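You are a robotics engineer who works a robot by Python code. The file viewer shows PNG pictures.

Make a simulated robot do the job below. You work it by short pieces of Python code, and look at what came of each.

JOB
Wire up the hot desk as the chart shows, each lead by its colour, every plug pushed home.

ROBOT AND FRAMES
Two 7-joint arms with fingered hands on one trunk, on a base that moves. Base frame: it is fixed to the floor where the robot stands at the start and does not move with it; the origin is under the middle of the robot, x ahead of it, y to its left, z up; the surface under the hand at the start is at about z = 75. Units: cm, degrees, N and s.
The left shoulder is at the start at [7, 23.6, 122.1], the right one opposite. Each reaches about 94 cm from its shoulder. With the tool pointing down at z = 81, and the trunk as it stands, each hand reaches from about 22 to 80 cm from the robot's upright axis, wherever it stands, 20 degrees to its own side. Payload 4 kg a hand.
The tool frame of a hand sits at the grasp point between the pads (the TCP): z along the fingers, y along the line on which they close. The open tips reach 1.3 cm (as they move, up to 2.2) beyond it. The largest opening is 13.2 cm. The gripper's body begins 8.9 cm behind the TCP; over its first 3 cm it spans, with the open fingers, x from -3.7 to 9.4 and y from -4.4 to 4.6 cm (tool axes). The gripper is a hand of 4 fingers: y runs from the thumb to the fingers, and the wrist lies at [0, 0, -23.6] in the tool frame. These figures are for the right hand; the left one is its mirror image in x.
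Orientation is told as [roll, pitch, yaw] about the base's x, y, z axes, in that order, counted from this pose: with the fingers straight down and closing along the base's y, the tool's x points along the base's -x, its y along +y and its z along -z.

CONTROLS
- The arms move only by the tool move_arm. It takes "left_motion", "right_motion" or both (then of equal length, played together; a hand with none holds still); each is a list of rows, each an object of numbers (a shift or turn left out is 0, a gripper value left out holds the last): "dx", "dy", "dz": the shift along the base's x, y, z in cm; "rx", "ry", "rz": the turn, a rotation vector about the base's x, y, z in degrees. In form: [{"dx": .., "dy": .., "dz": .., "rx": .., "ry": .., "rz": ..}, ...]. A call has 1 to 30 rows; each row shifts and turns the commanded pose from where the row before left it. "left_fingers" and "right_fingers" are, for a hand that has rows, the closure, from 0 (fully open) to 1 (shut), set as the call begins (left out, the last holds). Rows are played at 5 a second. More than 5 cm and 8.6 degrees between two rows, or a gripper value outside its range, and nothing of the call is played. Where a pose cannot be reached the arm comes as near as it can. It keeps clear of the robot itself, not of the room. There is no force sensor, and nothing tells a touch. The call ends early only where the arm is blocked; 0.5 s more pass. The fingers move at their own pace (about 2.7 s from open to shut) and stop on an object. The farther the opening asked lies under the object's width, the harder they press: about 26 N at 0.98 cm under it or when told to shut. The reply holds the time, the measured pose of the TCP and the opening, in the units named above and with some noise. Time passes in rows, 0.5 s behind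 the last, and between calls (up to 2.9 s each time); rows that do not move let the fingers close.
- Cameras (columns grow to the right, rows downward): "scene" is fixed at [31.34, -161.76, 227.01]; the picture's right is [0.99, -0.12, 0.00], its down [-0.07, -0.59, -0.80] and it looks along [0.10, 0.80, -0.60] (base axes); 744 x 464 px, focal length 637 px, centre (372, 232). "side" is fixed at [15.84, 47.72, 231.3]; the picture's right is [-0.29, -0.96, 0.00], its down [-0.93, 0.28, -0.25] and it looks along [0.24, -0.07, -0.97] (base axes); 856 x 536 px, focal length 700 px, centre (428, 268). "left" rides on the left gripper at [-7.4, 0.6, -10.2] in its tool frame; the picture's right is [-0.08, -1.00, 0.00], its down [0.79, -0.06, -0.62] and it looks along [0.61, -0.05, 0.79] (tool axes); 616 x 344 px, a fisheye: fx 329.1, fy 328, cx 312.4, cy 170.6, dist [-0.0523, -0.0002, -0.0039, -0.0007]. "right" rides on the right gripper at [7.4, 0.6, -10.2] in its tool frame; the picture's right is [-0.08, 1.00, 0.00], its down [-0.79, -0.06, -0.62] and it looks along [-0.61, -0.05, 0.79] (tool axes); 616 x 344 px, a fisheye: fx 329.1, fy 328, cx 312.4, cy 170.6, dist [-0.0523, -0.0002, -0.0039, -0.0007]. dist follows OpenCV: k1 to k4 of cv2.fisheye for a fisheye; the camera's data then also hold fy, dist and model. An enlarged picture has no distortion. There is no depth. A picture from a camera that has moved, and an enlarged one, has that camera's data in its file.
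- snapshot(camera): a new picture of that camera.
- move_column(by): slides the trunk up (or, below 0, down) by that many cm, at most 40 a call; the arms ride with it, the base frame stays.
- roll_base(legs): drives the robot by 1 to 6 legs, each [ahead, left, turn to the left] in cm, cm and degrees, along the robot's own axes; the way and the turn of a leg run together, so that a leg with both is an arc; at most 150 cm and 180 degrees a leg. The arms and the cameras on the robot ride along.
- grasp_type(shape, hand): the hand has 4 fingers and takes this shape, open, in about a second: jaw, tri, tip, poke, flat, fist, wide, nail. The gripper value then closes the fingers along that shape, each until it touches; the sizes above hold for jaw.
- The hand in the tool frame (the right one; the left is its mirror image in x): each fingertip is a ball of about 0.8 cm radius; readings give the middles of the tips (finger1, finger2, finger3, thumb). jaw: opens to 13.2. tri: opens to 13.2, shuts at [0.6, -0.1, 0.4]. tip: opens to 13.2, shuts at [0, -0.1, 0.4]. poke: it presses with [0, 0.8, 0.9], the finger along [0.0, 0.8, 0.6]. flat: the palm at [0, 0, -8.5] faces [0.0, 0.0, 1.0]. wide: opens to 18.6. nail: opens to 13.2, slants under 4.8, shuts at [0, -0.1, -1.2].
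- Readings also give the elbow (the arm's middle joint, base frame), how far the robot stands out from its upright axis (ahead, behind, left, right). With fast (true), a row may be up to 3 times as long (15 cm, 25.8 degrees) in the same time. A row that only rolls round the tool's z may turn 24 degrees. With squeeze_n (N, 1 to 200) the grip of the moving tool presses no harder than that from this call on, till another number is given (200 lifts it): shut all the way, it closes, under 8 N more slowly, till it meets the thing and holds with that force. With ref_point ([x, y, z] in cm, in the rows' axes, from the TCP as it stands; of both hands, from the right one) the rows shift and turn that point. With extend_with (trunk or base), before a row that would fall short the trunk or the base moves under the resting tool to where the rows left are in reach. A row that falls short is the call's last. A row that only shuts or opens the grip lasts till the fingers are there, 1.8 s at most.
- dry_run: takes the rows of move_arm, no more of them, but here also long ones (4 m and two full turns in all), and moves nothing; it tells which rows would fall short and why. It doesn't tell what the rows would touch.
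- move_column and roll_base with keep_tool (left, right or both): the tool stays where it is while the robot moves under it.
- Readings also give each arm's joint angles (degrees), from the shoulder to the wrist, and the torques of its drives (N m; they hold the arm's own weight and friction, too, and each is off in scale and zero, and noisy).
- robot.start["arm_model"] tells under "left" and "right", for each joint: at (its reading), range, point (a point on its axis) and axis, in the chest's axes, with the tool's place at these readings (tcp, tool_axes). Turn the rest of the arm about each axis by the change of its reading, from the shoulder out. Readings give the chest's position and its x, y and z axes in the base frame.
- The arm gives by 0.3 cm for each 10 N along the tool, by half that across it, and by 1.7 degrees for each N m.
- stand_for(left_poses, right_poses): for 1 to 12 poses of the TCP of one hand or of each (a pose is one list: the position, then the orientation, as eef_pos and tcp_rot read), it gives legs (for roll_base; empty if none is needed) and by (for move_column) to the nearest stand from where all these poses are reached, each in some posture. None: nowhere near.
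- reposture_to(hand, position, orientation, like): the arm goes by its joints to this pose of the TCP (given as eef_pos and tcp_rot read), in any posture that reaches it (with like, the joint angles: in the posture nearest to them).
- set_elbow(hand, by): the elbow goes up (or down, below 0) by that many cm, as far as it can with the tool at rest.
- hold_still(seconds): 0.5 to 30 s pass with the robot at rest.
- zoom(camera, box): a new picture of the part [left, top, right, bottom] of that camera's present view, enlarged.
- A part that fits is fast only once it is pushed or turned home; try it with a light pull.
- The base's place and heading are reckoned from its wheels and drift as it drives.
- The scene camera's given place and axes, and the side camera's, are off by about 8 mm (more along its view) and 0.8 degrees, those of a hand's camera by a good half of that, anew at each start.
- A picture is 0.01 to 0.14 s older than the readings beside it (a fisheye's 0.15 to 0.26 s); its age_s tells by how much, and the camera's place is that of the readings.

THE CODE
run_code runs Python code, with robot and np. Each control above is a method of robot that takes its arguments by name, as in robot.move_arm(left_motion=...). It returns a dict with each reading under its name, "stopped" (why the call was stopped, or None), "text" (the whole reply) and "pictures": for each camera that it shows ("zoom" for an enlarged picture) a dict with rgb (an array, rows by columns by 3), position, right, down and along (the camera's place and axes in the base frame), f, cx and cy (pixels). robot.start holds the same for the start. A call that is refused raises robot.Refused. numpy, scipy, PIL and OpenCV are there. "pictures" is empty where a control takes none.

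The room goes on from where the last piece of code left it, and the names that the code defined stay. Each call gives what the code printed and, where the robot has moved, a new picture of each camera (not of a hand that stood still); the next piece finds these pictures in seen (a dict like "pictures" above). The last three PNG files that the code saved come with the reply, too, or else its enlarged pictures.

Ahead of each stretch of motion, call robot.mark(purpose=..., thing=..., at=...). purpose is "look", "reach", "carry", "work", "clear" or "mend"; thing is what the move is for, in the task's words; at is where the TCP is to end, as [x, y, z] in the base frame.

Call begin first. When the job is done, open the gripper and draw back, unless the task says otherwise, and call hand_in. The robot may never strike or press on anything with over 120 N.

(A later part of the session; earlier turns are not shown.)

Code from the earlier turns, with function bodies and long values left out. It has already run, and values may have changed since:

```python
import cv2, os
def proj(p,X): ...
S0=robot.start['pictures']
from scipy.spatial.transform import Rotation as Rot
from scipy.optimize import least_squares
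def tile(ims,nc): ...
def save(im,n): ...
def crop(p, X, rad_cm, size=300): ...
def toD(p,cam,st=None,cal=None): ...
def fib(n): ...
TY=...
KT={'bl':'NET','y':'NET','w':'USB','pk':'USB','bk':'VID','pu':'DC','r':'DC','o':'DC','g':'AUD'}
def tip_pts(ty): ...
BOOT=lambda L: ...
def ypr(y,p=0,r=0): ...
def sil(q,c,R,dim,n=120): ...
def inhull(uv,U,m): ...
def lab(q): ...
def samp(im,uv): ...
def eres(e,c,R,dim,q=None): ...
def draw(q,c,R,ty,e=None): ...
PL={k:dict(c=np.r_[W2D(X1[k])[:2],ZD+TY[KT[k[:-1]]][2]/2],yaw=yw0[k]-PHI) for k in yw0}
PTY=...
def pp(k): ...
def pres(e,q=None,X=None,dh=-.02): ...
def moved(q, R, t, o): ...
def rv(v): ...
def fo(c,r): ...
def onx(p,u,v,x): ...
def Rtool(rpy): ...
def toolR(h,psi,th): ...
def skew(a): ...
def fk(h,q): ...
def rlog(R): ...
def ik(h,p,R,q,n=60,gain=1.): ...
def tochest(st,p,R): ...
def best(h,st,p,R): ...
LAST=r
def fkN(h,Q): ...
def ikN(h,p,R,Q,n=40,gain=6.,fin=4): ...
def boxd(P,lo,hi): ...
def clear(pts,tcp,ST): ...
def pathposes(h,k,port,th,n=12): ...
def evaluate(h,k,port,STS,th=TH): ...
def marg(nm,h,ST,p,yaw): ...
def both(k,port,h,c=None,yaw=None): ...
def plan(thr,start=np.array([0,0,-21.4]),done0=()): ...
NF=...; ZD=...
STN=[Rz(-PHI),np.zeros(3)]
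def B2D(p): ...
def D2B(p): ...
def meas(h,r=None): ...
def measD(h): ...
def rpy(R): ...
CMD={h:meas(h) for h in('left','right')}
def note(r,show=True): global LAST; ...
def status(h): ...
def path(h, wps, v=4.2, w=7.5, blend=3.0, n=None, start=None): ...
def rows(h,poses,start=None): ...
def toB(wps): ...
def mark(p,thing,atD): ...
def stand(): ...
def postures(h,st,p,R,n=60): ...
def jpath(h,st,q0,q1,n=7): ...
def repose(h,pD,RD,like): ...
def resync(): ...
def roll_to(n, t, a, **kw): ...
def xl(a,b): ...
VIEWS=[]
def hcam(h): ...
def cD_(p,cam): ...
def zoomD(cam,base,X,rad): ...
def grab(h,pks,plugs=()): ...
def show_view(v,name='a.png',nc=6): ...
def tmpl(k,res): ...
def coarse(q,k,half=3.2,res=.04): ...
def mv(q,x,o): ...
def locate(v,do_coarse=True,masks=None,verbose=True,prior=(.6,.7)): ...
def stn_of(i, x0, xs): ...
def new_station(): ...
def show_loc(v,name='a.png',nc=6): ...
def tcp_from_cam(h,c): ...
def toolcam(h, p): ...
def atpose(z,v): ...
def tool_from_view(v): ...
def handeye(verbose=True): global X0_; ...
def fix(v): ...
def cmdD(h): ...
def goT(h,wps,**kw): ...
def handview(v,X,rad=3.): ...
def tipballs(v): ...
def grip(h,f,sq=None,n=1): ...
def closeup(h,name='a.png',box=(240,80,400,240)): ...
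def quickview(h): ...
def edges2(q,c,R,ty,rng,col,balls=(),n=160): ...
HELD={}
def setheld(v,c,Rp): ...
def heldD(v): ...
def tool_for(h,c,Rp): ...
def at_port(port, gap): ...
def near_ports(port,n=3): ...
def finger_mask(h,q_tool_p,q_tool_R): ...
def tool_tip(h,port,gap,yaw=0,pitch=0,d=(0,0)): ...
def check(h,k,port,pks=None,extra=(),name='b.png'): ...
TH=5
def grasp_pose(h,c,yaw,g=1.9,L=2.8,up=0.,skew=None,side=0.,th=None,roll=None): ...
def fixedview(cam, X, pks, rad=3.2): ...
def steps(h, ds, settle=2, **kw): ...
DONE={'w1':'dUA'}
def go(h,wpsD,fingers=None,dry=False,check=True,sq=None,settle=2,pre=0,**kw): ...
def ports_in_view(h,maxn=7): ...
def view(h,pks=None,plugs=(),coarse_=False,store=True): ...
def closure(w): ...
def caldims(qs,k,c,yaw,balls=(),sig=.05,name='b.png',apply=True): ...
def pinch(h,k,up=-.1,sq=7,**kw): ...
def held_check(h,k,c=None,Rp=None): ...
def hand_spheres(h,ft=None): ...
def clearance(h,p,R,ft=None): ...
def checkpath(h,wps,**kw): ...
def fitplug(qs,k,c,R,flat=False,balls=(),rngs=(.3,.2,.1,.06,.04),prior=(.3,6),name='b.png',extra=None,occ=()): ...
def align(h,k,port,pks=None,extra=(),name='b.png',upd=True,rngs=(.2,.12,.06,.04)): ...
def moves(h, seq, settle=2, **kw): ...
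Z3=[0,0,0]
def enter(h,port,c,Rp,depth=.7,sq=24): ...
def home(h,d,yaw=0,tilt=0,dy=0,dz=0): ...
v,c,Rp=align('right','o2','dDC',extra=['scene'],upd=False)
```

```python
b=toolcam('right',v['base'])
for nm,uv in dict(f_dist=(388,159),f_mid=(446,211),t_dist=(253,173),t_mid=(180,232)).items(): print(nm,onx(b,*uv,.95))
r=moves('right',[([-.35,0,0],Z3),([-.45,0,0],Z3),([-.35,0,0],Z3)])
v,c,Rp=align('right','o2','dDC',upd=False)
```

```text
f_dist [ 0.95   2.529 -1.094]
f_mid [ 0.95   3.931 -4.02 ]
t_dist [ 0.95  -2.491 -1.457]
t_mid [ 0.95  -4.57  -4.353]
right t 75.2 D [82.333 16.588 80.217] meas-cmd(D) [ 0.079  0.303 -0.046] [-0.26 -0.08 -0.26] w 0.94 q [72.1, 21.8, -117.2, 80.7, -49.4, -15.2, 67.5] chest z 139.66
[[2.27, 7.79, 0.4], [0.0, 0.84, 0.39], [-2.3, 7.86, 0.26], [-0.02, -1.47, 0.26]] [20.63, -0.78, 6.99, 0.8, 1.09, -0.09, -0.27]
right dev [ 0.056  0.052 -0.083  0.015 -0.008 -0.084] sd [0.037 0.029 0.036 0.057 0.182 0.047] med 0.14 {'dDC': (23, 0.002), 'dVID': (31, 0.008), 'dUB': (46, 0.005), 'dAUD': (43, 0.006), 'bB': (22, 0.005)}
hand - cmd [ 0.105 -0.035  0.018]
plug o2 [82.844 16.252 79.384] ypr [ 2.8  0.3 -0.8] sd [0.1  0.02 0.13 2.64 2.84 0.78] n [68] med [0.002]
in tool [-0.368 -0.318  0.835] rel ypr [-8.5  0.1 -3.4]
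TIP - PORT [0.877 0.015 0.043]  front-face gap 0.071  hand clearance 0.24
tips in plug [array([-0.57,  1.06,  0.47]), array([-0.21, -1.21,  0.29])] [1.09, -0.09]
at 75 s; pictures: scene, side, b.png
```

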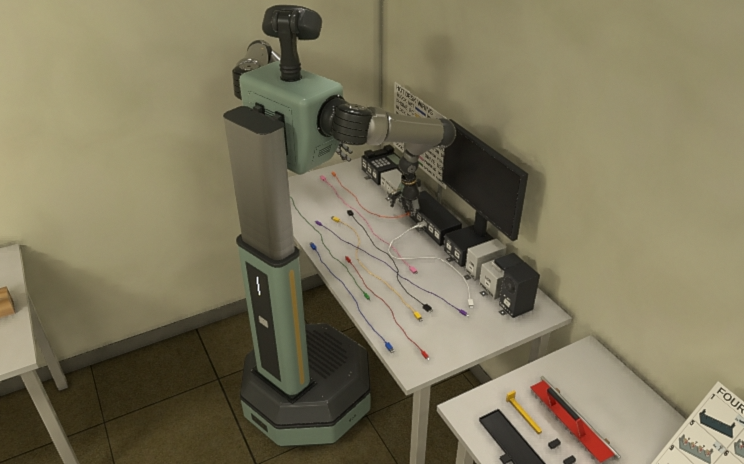

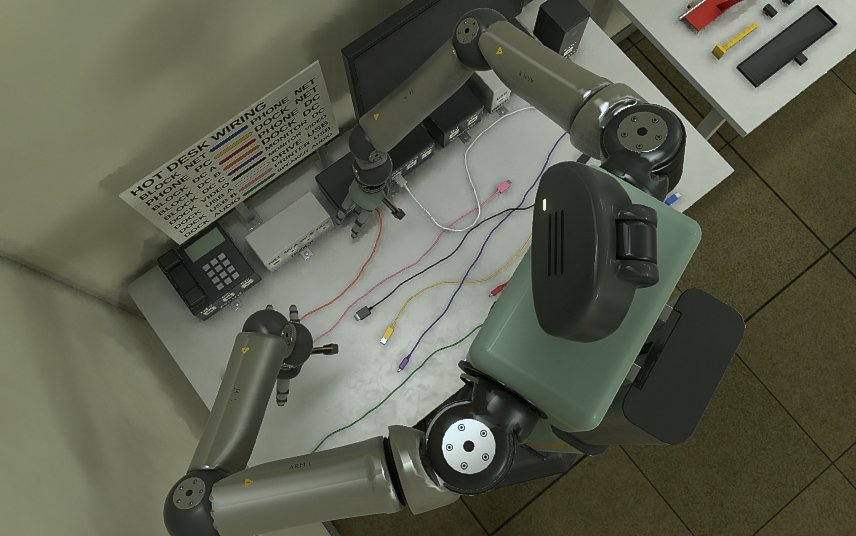

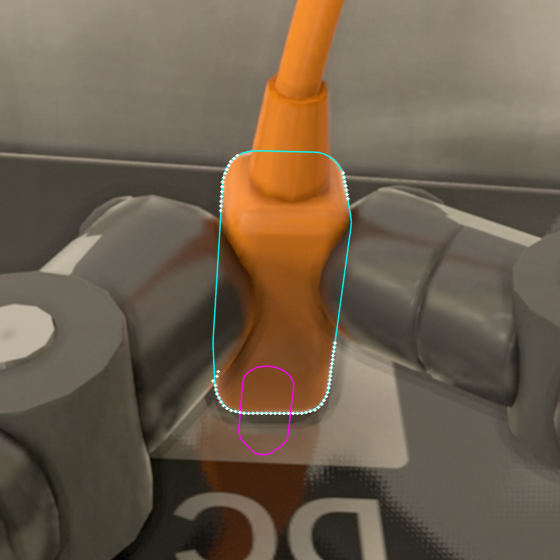

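```python
DONE['o2']='dDC'; SK=12
def release(h,k,thing,back=.08,extra=.9):
    p,R=cmdD(h); mark('clear',thing,p+[-1.5,0,4]); W=TY[KT[k[:-1]]][1]
    a={h+'_motion':rows(h,[(CMD[h][0]+STN[0].T@np.array([back,0,0]),CMD[h][1])]*2),h+'_fingers':closure(W+extra),'squeeze_n':200}
    note(robot.move_arm(**a)); CMD[h]=(CMD[h][0]+STN[0].T@np.array([back,0,0]),CMD[h][1]); print('opened to',LAST[h+'_grip_width'])
def hover_pose(h,k,up=2.5,**kw): return grasp_pose(h,PL[k]['c'],PL[k]['yaw'],up=up,**kw)
h='right'; release(h,'o2','orange lead'); p,R=cmdD(h); pG,RG=hover_pose(h,'bk1')
mark('reach','black lead',pG-[0,0,2.5])
wp=[(p+[-.7,0,2.4],R),(np.array([75,21,86.]),toolR(h,40,5)),(pG+[1,-1,4],RG),(pG,RG)]
checkpath(h,wp,blend=1.8); r=goT(h,wp,blend=1.8,fingers=closure(3.1))
def hover_fit(h,k,plugs=(),cal=False,coarse_=False):
    v=view(h,plugs=plugs,coarse_=coarse_); p,R=tool_from_view(v); print('hand - cmd',p-cmdD(h)[0]); fix(v)
    if 'info' in v: VIEWS.append(v)
    c0,y0=PL[k]['c'],PL[k]['yaw']
    if cal: c,y=caldims([handview(v,c0)],k,c0,y0,tipballs(v))
    else:
        c,Rp=fitplug([handview(v,c0)],k,c0,ypr(y0),flat=True,balls=tipballs(v)); y=np.degrees(np.arctan2(Rp[1,0],Rp[0,0]))
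    print('moved by',c-c0,round(y-y0,1)); PL[k]=dict(c=c,yaw=y); return v
v=hover_fit(h,'bk1',plugs=['y1','pu1','pk1','g1'],cal=True)
```

```text
opened to 2.14
clearance [ 0.8  1.8  3.3  4.9  6.4  7.7  8.5  9.   9.2  9.5 10.2 11.2 12.3 13.4 14.  14.2]
right t 81.4 D [63.818 31.929 79.182] meas-cmd(D) [0.107 0.023 0.123] [-0.21  0.02 -0.3 ] w 3.12 q [71.2, -6.6, -124.9, 75.8, -48.8, -9.5, 5.6] chest z 139.6
   elbow [ 72.   7. 127.]
right dev [-0.057  0.153 -0.012 -0.24  -0.032 -0.035] sd [0.037 0.014 0.02  0.041 0.055 0.042] med 0.11 {'bA': (48, 0.006), 'bNET': (48, 0.006), 'pDC': (46, 0.008), 'pPC': (44, 0.008)}
hand - cmd [0.21  0.084 0.027]
dims [2.771 2.004 1.119 0.095] [63.786 32.665 75.701] 87.3 med 0.31
moved by [-0.025  0.015 -0.032] 0.4
at 81 s; pictures: scene, right, side, b.png
```

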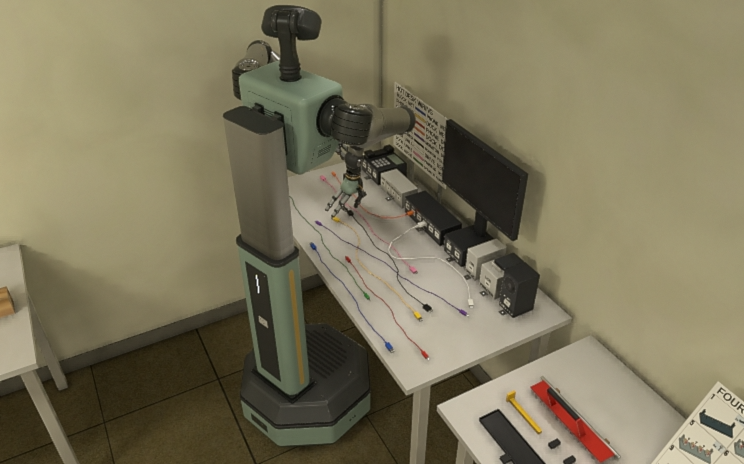

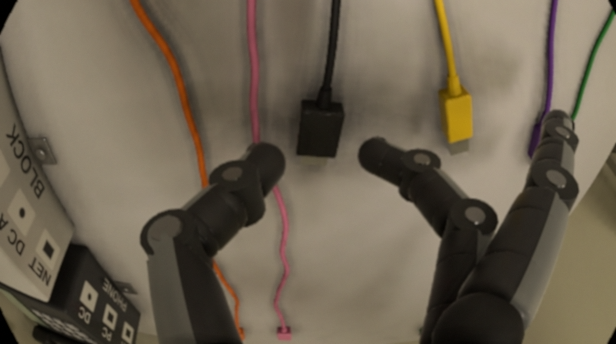

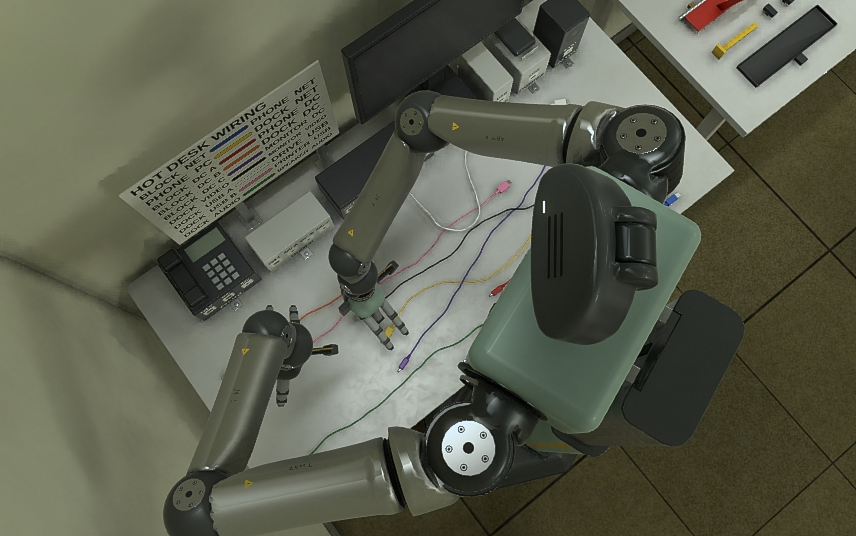

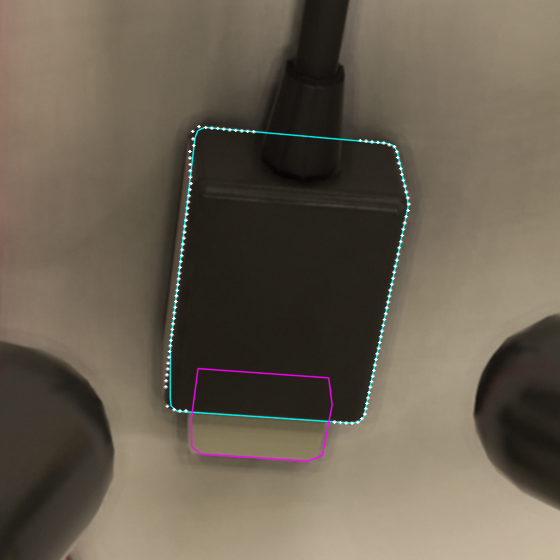

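```python
TY['VID'][:4]=[2.8,2.1,1.1,.16]
q=crop(handview(v,PL['bk1']['c']),PL['bk1']['c'],2.4,900); g=dict(q); g['rgb']=np.clip(255*(q['rgb']/150.)**.5,0,255).astype(np.uint8)
c=PL['bk1']['c']+[.045,0,0]; c[2]=ZD+.55
save(tile([g['rgb'],draw(g,c,ypr(87.3),'VID')],2),'a.png')
```

```text
at 81 s; pictures: a.png
```

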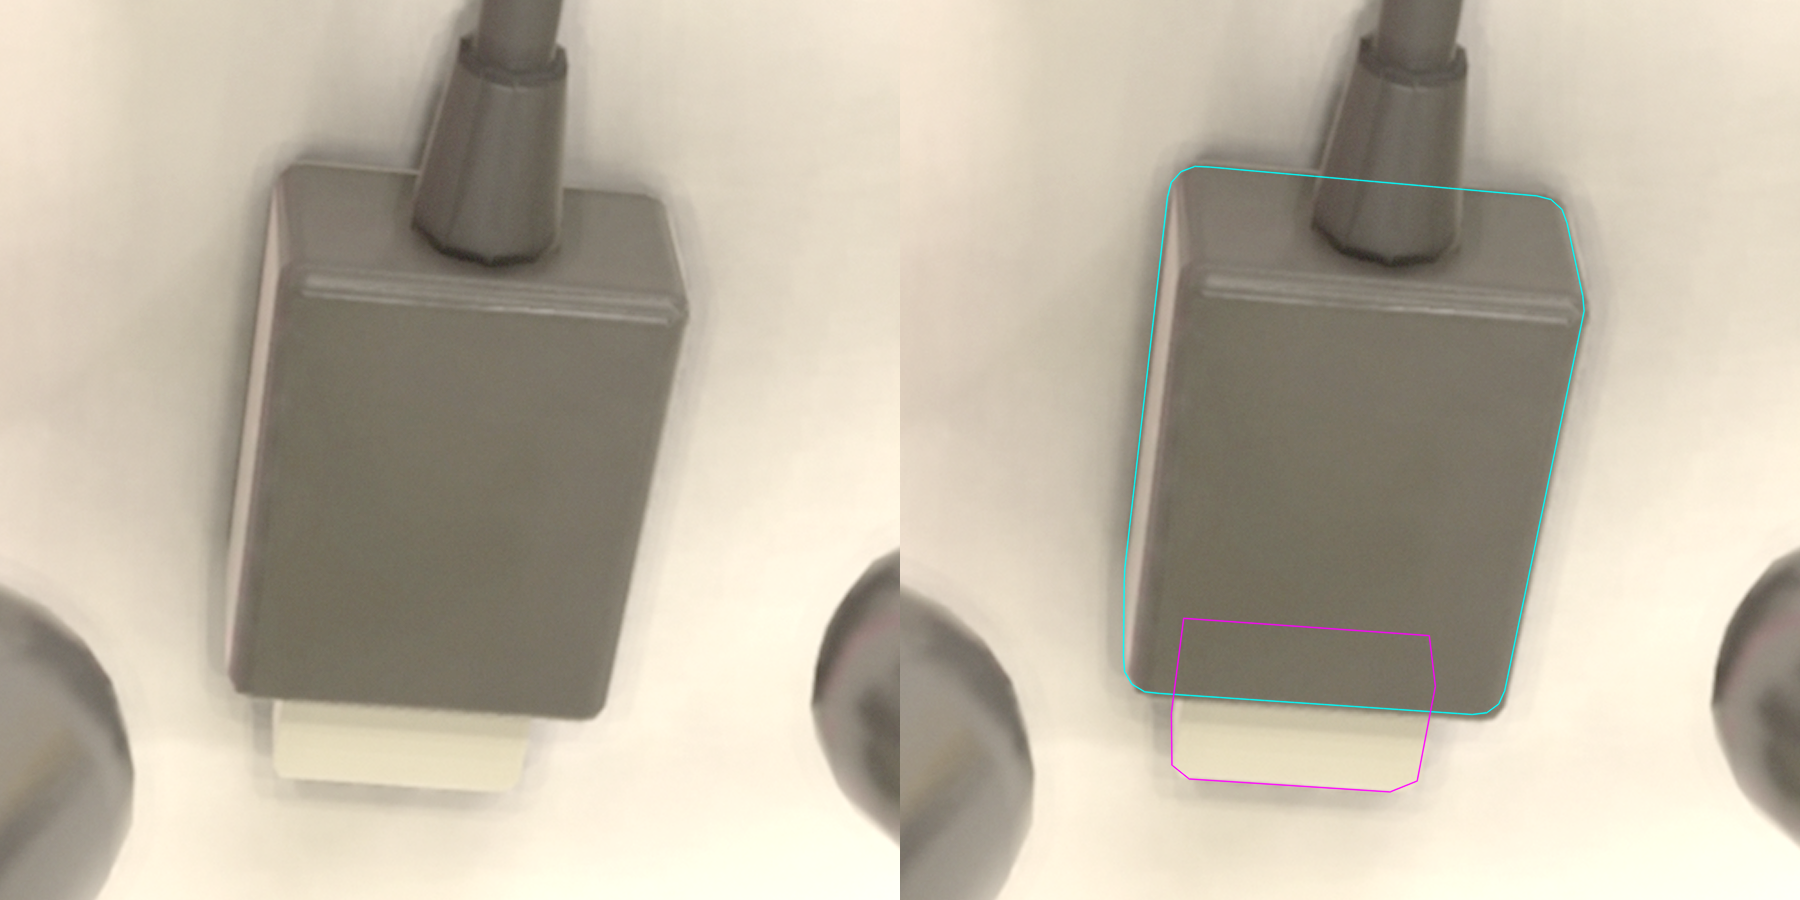

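```python
TY['VID'][:4]=[2.8,2.1,1.13,.15]; c[2]=ZD+.565; PL['bk1']=dict(c=c,yaw=87.3)
_e2=edges2
def edges2(q,c,R,ty,rng,col,balls=(),n=160):
    if col!='bk': return _e2(q,c,R,ty,rng,col,balls,n)
    dim=TY[ty]; ia,ib,f,U,N=sil(q,c,R,dim,n); ppc=q['f']/np.linalg.norm(c-q['position'])
    ok=~inhull(proj(q,c+BOOT(dim[0])[:24]@R.T),U,.1*ppc)
    if (q['position']-c)@R[:,0]>0: ok&=~inhull(proj(q,c+tip_pts(ty)@R.T),U,.03*ppc)
    for b,r in balls: ok&=~inhull(proj(q,b+r*fib(80)),U,.06*ppc)
    s=np.arange(-rng*ppc-3,rng*ppc+3.01,.5); L=np.log(samp(lab(q),U[:,None]+s[None,:,None]*N[:,None])[...,0]+8)
    G=np.abs(L[:,:-6]-L[:,6:]); sc=s[3:-3]; j=np.argmax(G*np.exp(-.5*(sc/(1.*rng*ppc))**2),1); j=np.clip(j,1,G.shape[1]-2); k=np.arange(len(j))
    a,b,cc=G[k,j-1],G[k,j],G[k,j+1]; d=np.clip((a-cc)/(2*(a-2*b+cc)-1e-9),-1,1)
    off=sc[j]+d*.5; ok&=(b>.04)&(j>1)&(j<G.shape[1]-2)
    return dict(q=q,ia=ia[ok],ib=ib[ok],f=f[ok],E=(U+off[:,None]*N)[ok],N=N[ok],ppc=ppc)
def held_check(h,k,c=None,Rp=None,plugs=()):
    v=view(h,plugs=plugs); p,R=tool_from_view(v); cc,RR=cmdD(h); print('hand - cmd',p-cc,'tips over desk',[float((p+R@np.array(t))[2]-ZD).__round__(2) for t in LAST[h+'_fingertips']])
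    if c is None:
        t=np.array(LAST[h+'_fingertips']); m=p+R@(t[1]+t[3])/2; c=PL[k]['c'].copy(); Rp=ypr(PL[k]['yaw']+(3 if h=='right' else -3)); c+=Rp[:,1]*((m-c)@Rp[:,1])
    H=TY[KT[k[:-1]]][2]
    c,Rp=fitplug([handview(v,c)],k,c,Rp,balls=tipballs(v),extra=lambda c,R:np.r_[(c[2]-ZD-H/2)/.15,R[2,0]/.04]); setheld(v,c,Rp)
    print('tips in plug',[(Rp.T@(b-c)).round(2) for b,_ in tipballs(v)]); return v,c,Rp
v,c,Rp=pinch('right','bk1',roll=2.5)
```

```text
right t 82.5 D [63.748 32.025 76.862] meas-cmd(D) [0.218 0.188 0.429] [ 0.18 -0.4  -0.51] w 3.15 q [65.9, -6.1, -122.5, 70.4, -49.0, -11.4, -0.6] chest z 139.84
   elbow [ 71.   7. 125.]
right t 83.8 D [63.849 32.113 76.692] meas-cmd(D) [0.319 0.277 0.259] [ 0.02 -0.63 -0.03] w 2.12 q [66.0, -6.4, -122.7, 70.0, -49.1, -11.2, -0.9] chest z 139.81
[[2.36, 9.89, -0.92], [-0.05, 1.47, 0.36], [-2.32, 9.99, -0.99], [-0.01, -2.05, 0.28]] [11.15, -4.33, 3.68, 1.42, 0.23, 1.09, -0.16]
[[2.36, 8.77, -0.17], [-0.05, 1.47, 0.36], [-2.3, 9.0, -0.13], [-0.01, -2.05, 0.28]] 2.14
right dev [ 0.063 -0.032 -0.031 -0.216 -0.012  0.023] sd [0.146 0.063 0.092 0.138 0.199 0.185] med 0.14 {'bNET': (48, 0.004), 'pDC': (46, 0.007)}
hand - cmd [0.33  0.062 0.265] tips over desk [1.76, 1.19, 2.14, 1.15]
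plug bk1 [64.212 33.016 75.509] ypr [90.8 -3.6  0.7] sd [0.01 0.06 0.07 1.34 0.98 0.55] n [103] med [0.002]
in tool [-0.701 -0.325  1.187] rel ypr [-8.8 -3.7 -1.3]
tips in plug [array([-0.93,  1.64,  0.87]), array([-0.44, -1.83,  0.65])]
at 84 s; pictures: scene, right, side, b.png
```

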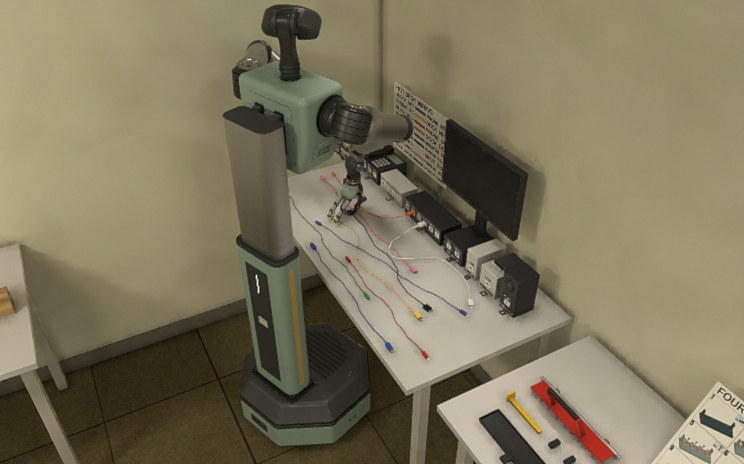

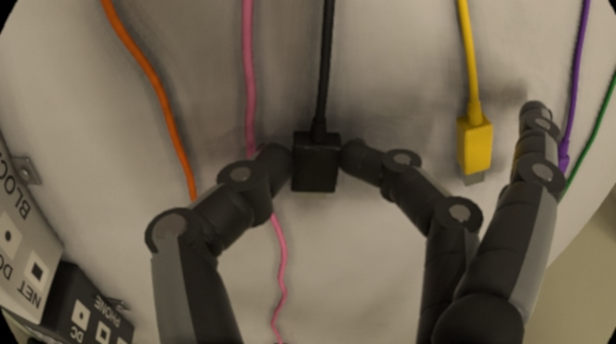

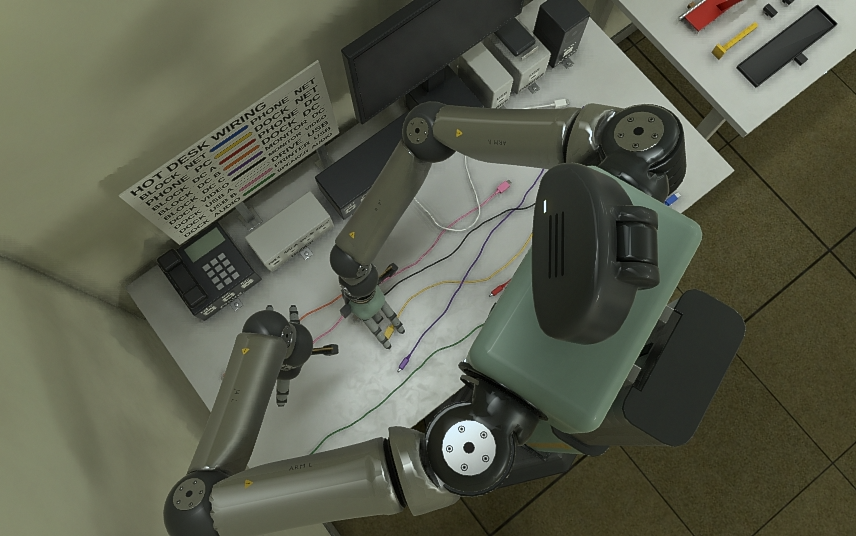

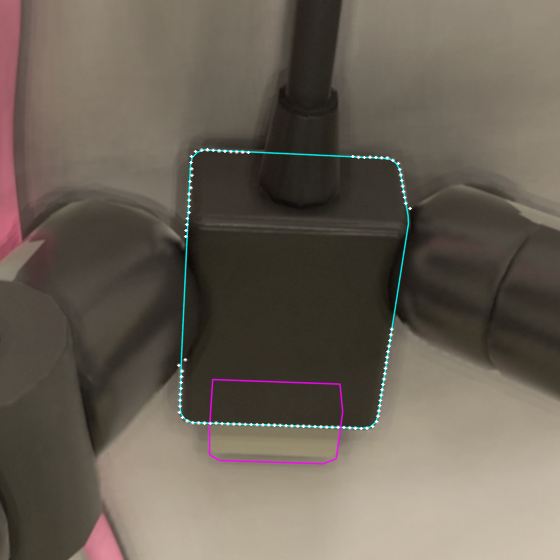

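```python
v=view('right',plugs=['y1','pk1','g1']); p,R=tool_from_view(v); show_loc(v,'a.png',5)
print('tips over desk',[float((p+R@np.array(t))[2]-ZD).__round__(2) for t in LAST[h+'_fingertips']],'roll',np.degrees(np.arcsin(R[2,1])))
c,y=caldims([handview(v,c)],'bk1',np.array([64.15,32.7,ZD+.565]),90.5,tipballs(v),sig=.03,apply=False)
print([(ypr(y).T@(b-c)).round(2) for b,_ in tipballs(v)])
```

```text
right dev [-0.032 -0.045 -0.016 -0.245 -0.055 -0.087] sd [0.063 0.02  0.041 0.085 0.096 0.085] med 0.11 {'bNET': (48, 0.006), 'pDC': (46, 0.009)}
tips over desk [1.76, 1.2, 2.14, 1.16] roll 1.9335413645292183
dims [2.761 2.051 1.144 0.118] [64.173 32.835 75.714] 90.6 med 0.39
[array([-0.82,  1.66,  0.63]), array([-0.31, -1.82,  0.41])]
at 84 s; pictures: a.png, b.png
```

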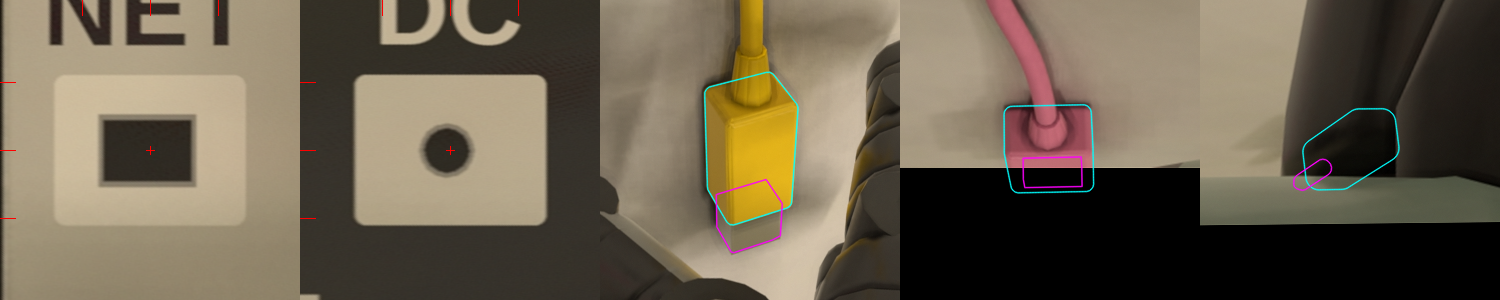

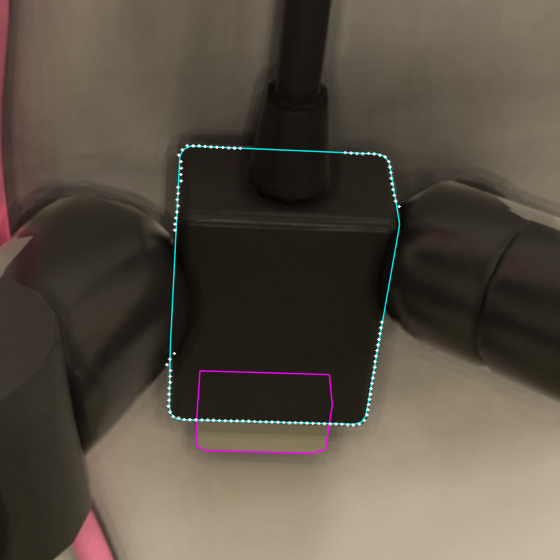

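```python
def tipoverlay(h,name='a.png'):
    zz=robot.zoom(camera=h,box=[250,105,390,215])['pictures']['zoom']; q=toolcam(h,zz); im=np.clip(255*(zz['rgb']/170.)**.55,0,255).astype(np.uint8); t=np.array(LAST[h+'_fingertips'])
    for b,r in((t[1],.8),(t[3]+[0,0,.18],.9)):
        h_=cv2.convexHull(proj(q,b+r*fib(600)).astype(np.float32)); cv2.polylines(im,[np.round(h_*16).astype(np.int32)],True,(0,255,0),1,cv2.LINE_AA,4)
    save(cv2.resize(im,None,fx=1.5,fy=1.5),name); print('px per cm',1.5*q['f']/13)
tipoverlay('right')
```

```text
px per cm 161.5153846153846
at 84 s; pictures: a.png
```

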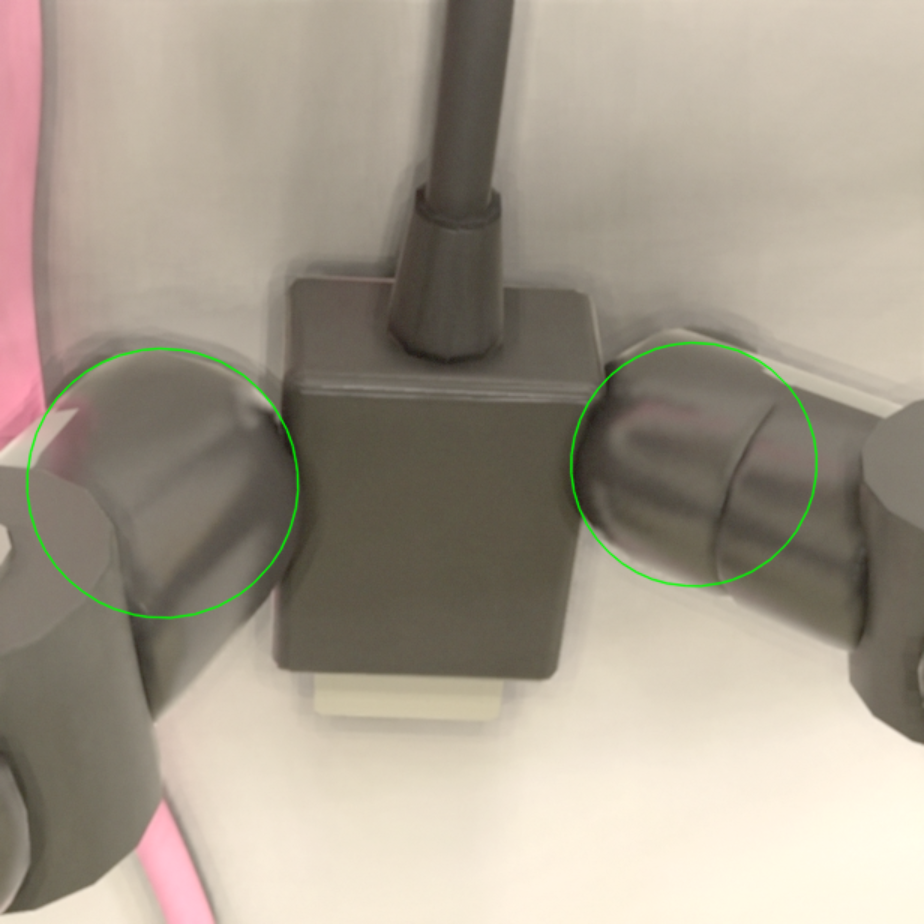

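```python
ROLL=.8
pG,RG=grasp_pose('right',np.array([64.1,32.8,0]),90.6,up=-.12,skew=10,roll=.3); print(pG,cmdD('right')[0])
mark('mend','black lead',pG)
r=goT('right',[(pG+[0,0,.12],RG),(pG,RG)],n=4,blend=0,fingers=closure(2.6),sq=200,settle=0)
r=grip('right',1.0,7,n=1); note(robot.hold_still(seconds=0.5))
PL['bk1']=dict(c=np.array([64.1,32.8,ZD+.57]),yaw=88.6); TY['VID'][:4]=[2.77,2.06,1.14,.13]
v,c,Rp=held_check('right','bk1',plugs=['y1','pk1']); tipoverlay('right')
```

```text
[64.016 32.244 76.35 ] [63.735 32.113 76.374]
right t 85.6 D [63.839 32.247 76.632] meas-cmd(D) [0.028 0.28  0.223] [-0.01  0.08 -0.26] w 2.56 q [66.0, -6.9, -123.3, 70.4, -48.8, -12.9, -1.2] chest z 139.82
   elbow [ 71.   7. 125.]
right t 86.3 D [63.823 32.34  76.792] meas-cmd(D) [0.012 0.373 0.383] [-0.15 -0.25 -0.38] w 2.15 q [66.0, -6.9, -123.3, 70.4, -48.9, -12.9, -1.2] chest z 139.81
[[2.3, 9.97, -1.19], [0.04, 1.55, 0.45], [-2.32, 10.1, -1.11], [0.05, -1.99, 0.26]] [13.68, -3.57, 4.05, 0.14, 0.39, 0.06, -0.21]
right dev [-0.02  -0.017  0.08  -0.341  0.005 -0.131] sd [0.055 0.02  0.032 0.071 0.093 0.073] med 0.11 {'bNET': (48, 0.007), 'pDC': (45, 0.009), 'pPC': (44, 0.008)}
hand - cmd [0.061 0.067 0.178] tips over desk [1.48, 1.02, 1.9, 1.21]
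plug bk1 [64.187 32.96  75.676] ypr [93.8 -0.9 -1.2] sd [0.01 0.04 0.05 1.   0.78 0.36] n [106] med [0.003]
in tool [-0.543 -0.227  0.902] rel ypr [-6.7 -1.  -1.2]
tips in plug [array([-0.78,  1.59,  0.53]), array([-0.42, -1.89,  0.47])]
px per cm 161.5153846153846
at 87 s; pictures: scene, side, b.png, a.png
```

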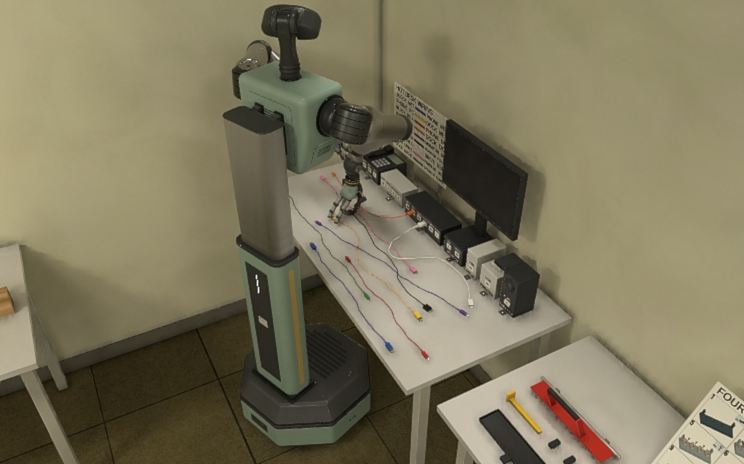

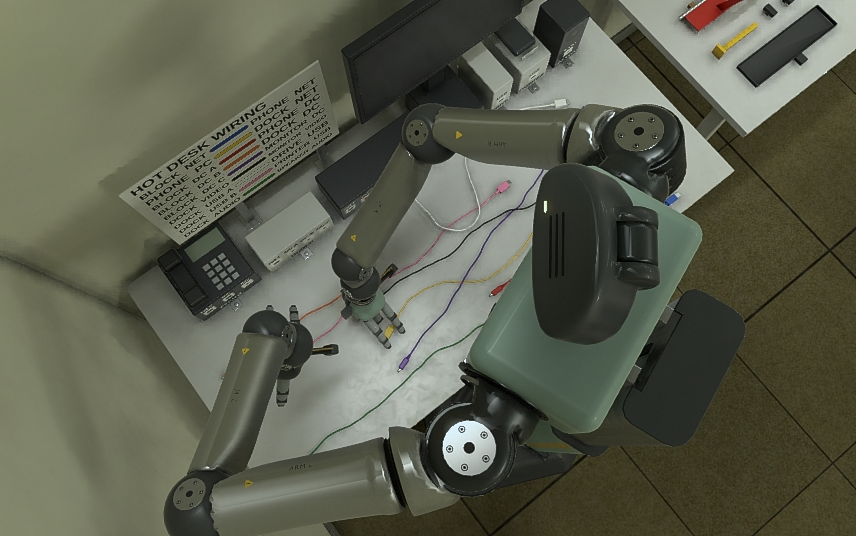

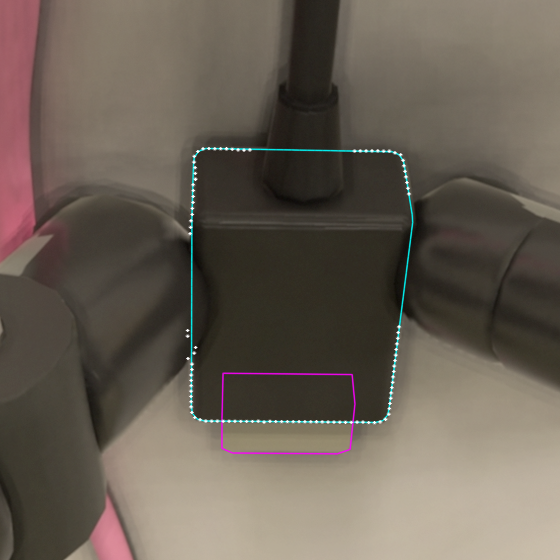

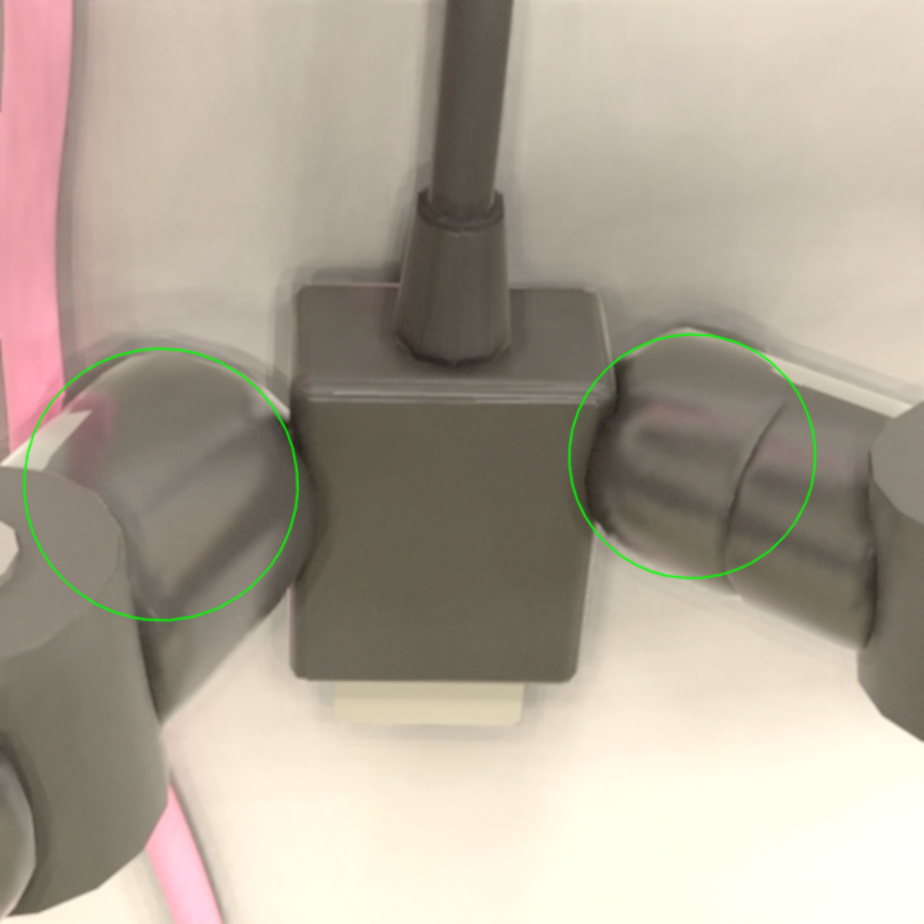

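```python
ROLL=1.0
def entry_yaw(h,lo=0,hi=2.5,want=10.):
    # turn the plug a little so that the idle fingers keep off the fronts
    s=1 if h=='right' else -1; sk=-s*Rot.from_matrix(toolR(h,0,TH)@HELD[h][1]).as_euler('ZYX',degrees=True)[0]
    return s*float(np.clip(want-sk,lo,hi))
def carry(h,k,port,thing,via,gap=.6,hi=2.5,v=3.6,sq=14,dry=False,minc=.3,**kw):
    ey=entry_yaw(h,hi=hi); mark('carry',thing,tool_tip(h,port,-.9,ey)[0])
    wp=[tool_for(h,np.array(a[:3],float),ypr(a[3])) for a in via]+[tool_tip(h,port,gap,ey)]
    if checkpath(h,wp,v=v,w=7,blend=1.5)>minc: return goT(h,wp,v=v,w=7,blend=1.5,fingers=1.,sq=sq,dry=dry,**kw)
    print('NOT MOVED')
r=carry('right','bk1','dVID','black lead',[(64.3,32.3,79,92),(67,24,85,60),(75,12.5,83.5,8),(78.5,11.9,79.8,2)],hi=2)
v,c,Rp=align('right','bk1','dVID',extra=['scene'],rngs=(.12,.08,.06,.04))
```

```text
clearance [14.  13.8 13.3 12.9 12.7 12.9 13.4 12.8 12.1 11.5 11.  10.4  9.8  9.1  7.7  4.9  2.6  1.6]
right t 91.0 D [80.684 11.828 80.403] meas-cmd(D) [0.09  0.119 0.149] [-0.06 -0.4  -0.11] w 2.03 q [65.3, 30.7, -106.7, 86.7, -55.5, -22.9, 64.0] chest z 139.8
   elbow [ 76. -14. 126.]
right dev [-0.137 -0.021 -0.15  -0.066  0.034 -0.156] sd [0.042 0.02  0.045 0.034 0.208 0.03 ] med 0.15 {'dVID': (40, 0.014), 'dUB': (45, 0.013), 'dAUD': (45, 0.019), 'bC': (26, 0.005), 'mDC': (45, 0.011), 'bB': (47, 0.003)}
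hand - cmd [-0.057 -0.206  0.054]
plug bk1 [81.296 11.654 79.49 ] ypr [ 2.7  1.4 -0.2] sd [0.02 0.01 0.03 0.85 0.6  0.57] n [98, 41] med [0.005, 0.012]
in tool [-0.468 -0.228  0.792] rel ypr [-6.2  0.7 -1.5]
TIP - PORT [-0.721 -0.192  0.105]  front-face gap 1.62  hand clearance 1.52
tips in plug [array([-0.7 ,  1.61,  0.41]), array([-0.38, -1.71,  0.29])] [0.17, -0.21]
at 91 s; pictures: scene, right, side, b.png
```

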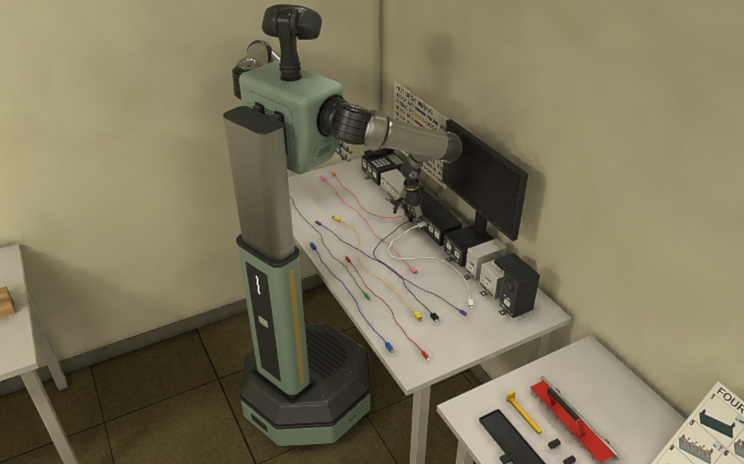

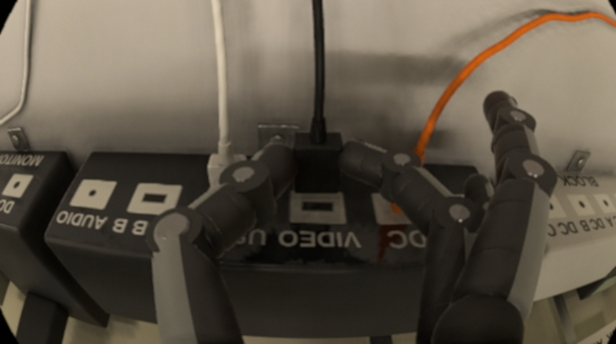

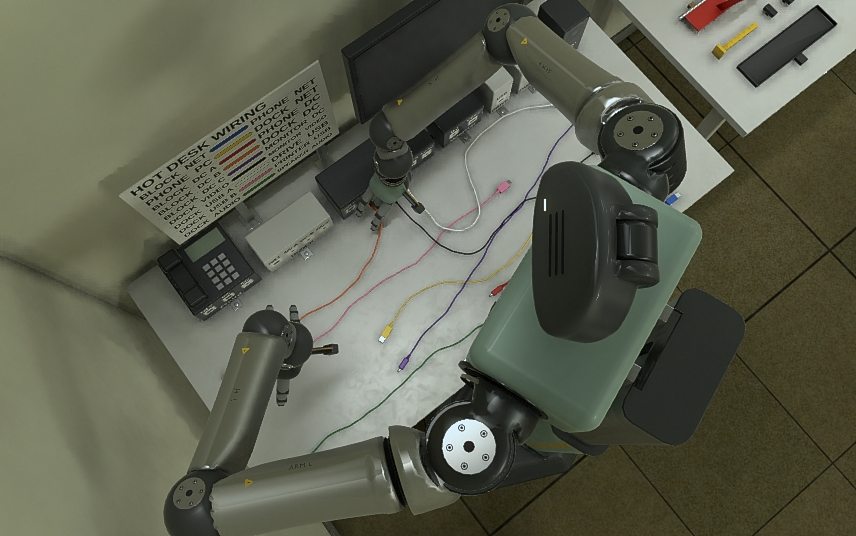

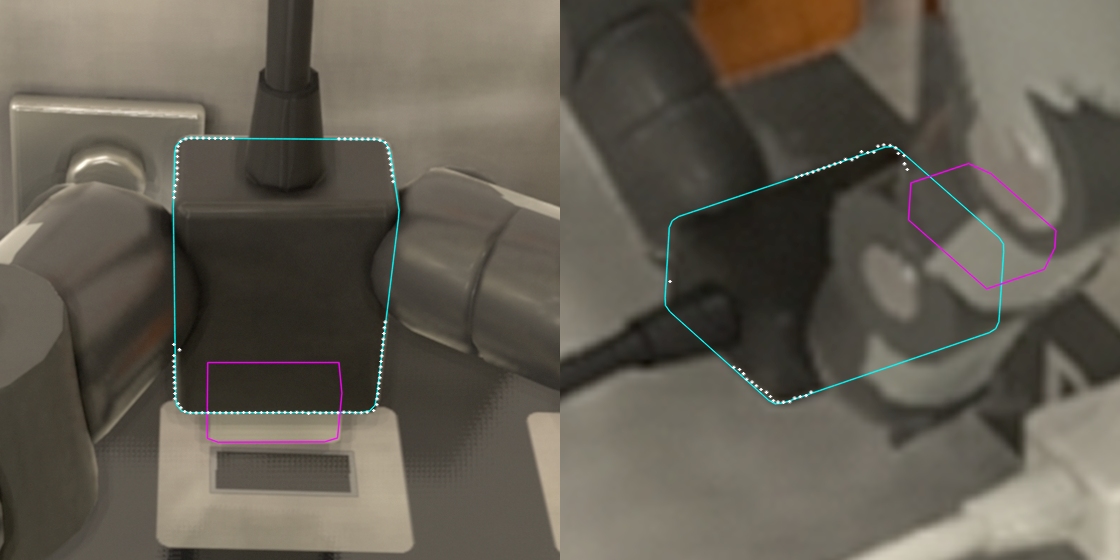

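```python
VIEWS.append(v)
mark('work','black lead',tool_tip('right','dVID',-.9,2)[0])
r=enter('right','dVID',c,Rp)
v,c,Rp=align('right','bk1','dVID',extra=['scene'],upd=False,rngs=(.12,.08,.06,.04))
```

```text
right t 92.5 D [81.72  12.062 80.173] meas-cmd(D) [-0.295  0.161  0.025] [-0.12 -0.01 -0.01] w 1.94 q [65.3, 29.8, -106.4, 83.9, -55.5, -21.3, 62.4] chest z 139.9
[[2.37, 7.77, 0.25], [0.01, 1.46, 0.37], [-2.24, 7.82, 0.32], [-0.04, -1.83, 0.14]] [22.55, 1.79, 8.01, -0.96, 1.4, -1.36, -0.19]
right dev [-0.078  0.034 -0.133 -0.01   0.023 -0.029] sd [0.039 0.028 0.039 0.051 0.191 0.047] med 0.14 {'dVID': (29, 0.005), 'dUB': (48, 0.006), 'dNET': (13, 0.014), 'dAUD': (44, 0.008), 'bC': (37, 0.006), 'bB': (47, 0.004)}
hand - cmd [-0.46  -0.035 -0.03 ]
plug bk1 [82.224 11.867 79.362] ypr [ 3.5  0.3 -0.7] sd [0.02 0.01 0.03 0.81 0.63 0.4 ] n [97, 42] med [0.004, 0.014]
in tool [-0.447 -0.169  0.782] rel ypr [-5.5 -0.6 -2. ]
TIP - PORT [0.206 0.055 0.022]  front-face gap 0.693  hand clearance 0.58
tips in plug [array([-0.64,  1.56,  0.43]), array([-0.28, -1.71,  0.37])] [1.4, -1.36]
at 93 s; pictures: scene, right, side, b.png
```

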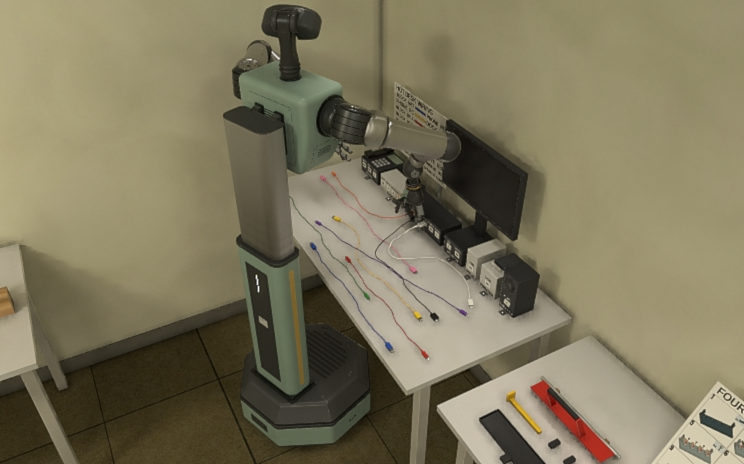

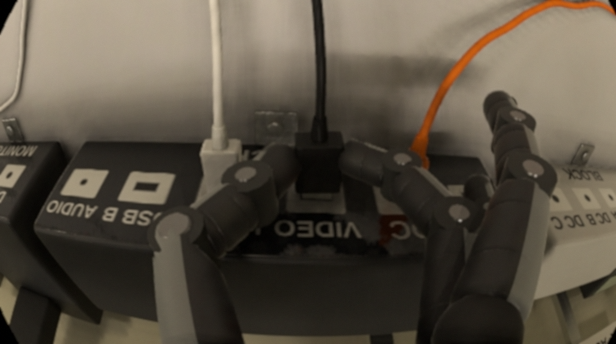

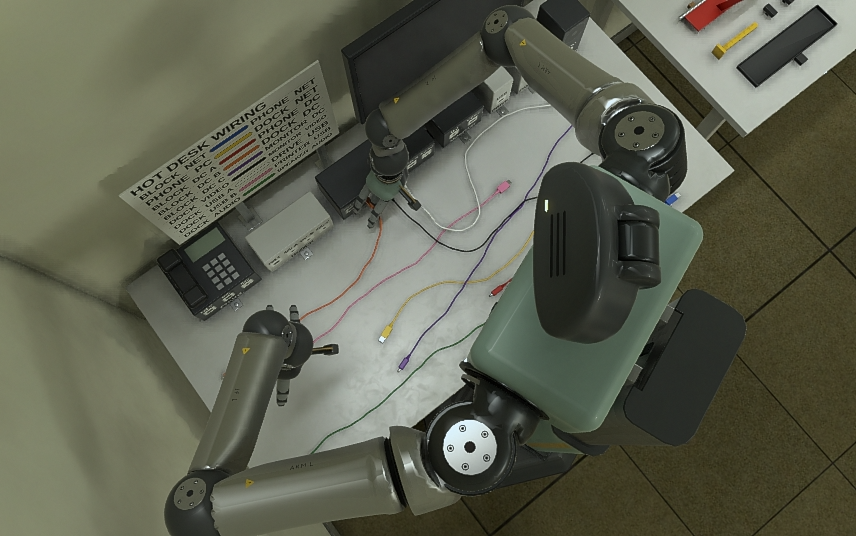

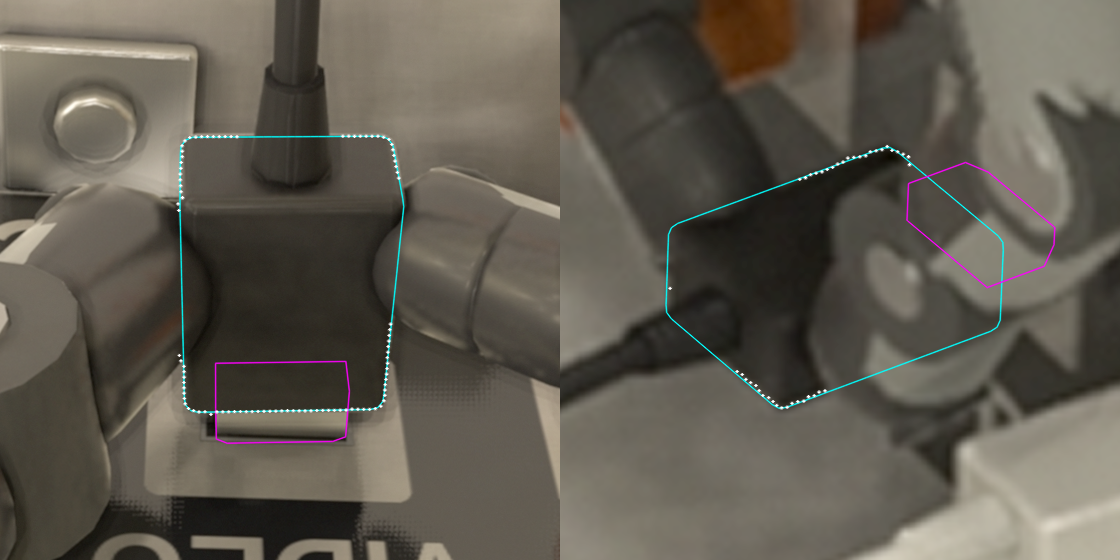

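```python
r=home('right',.6,yaw=1,dy=.04)
v,c,Rp=align('right','bk1','dVID',extra=['scene'],upd=False,rngs=(.12,.08,.06,.04))
```

```text
right t 93.6 D [81.916 11.907 80.003] meas-cmd(D) [-0.696 -0.033 -0.145] [-0.    0.51 -0.3 ] w 1.94 q [66.4, 29.4, -107.8, 82.9, -54.7, -19.3, 61.7] chest z 139.69
[[2.37, 7.77, 0.25], [0.01, 1.46, 0.37], [-2.24, 7.82, 0.32], [-0.04, -1.83, 0.14]] [25.5, 2.22, 9.12, -3.53, 2.47, -2.51, -0.22]
right dev [-0.096  0.138 -0.028  0.037 -0.006 -0.11 ] sd [0.037 0.026 0.035 0.052 0.175 0.046] med 0.14 {'dVID': (23, 0.003), 'dUB': (48, 0.007), 'dNET': (9, 0.01), 'dAUD': (41, 0.009), 'bC': (39, 0.006), 'bB': (47, 0.004), 'dUA': (15, 0.014)}
hand - cmd [-0.763 -0.093 -0.096]
plug bk1 [82.495 11.847 79.292] ypr [ 4.2 -0.4  0.3] sd [0.02 0.01 0.02 0.75 0.65 0.36] n [96, 47] med [0.003, 0.013]
in tool [-0.431 -0.173  0.78 ] rel ypr [-5.4 -1.9 -1. ]
TIP - PORT [ 0.474  0.064 -0.021]  front-face gap 0.423  hand clearance 0.35
tips in plug [array([-0.61,  1.57,  0.42]), array([-0.26, -1.7 ,  0.4 ])] [2.47, -2.51]
at 94 s; pictures: scene, side, b.png
```

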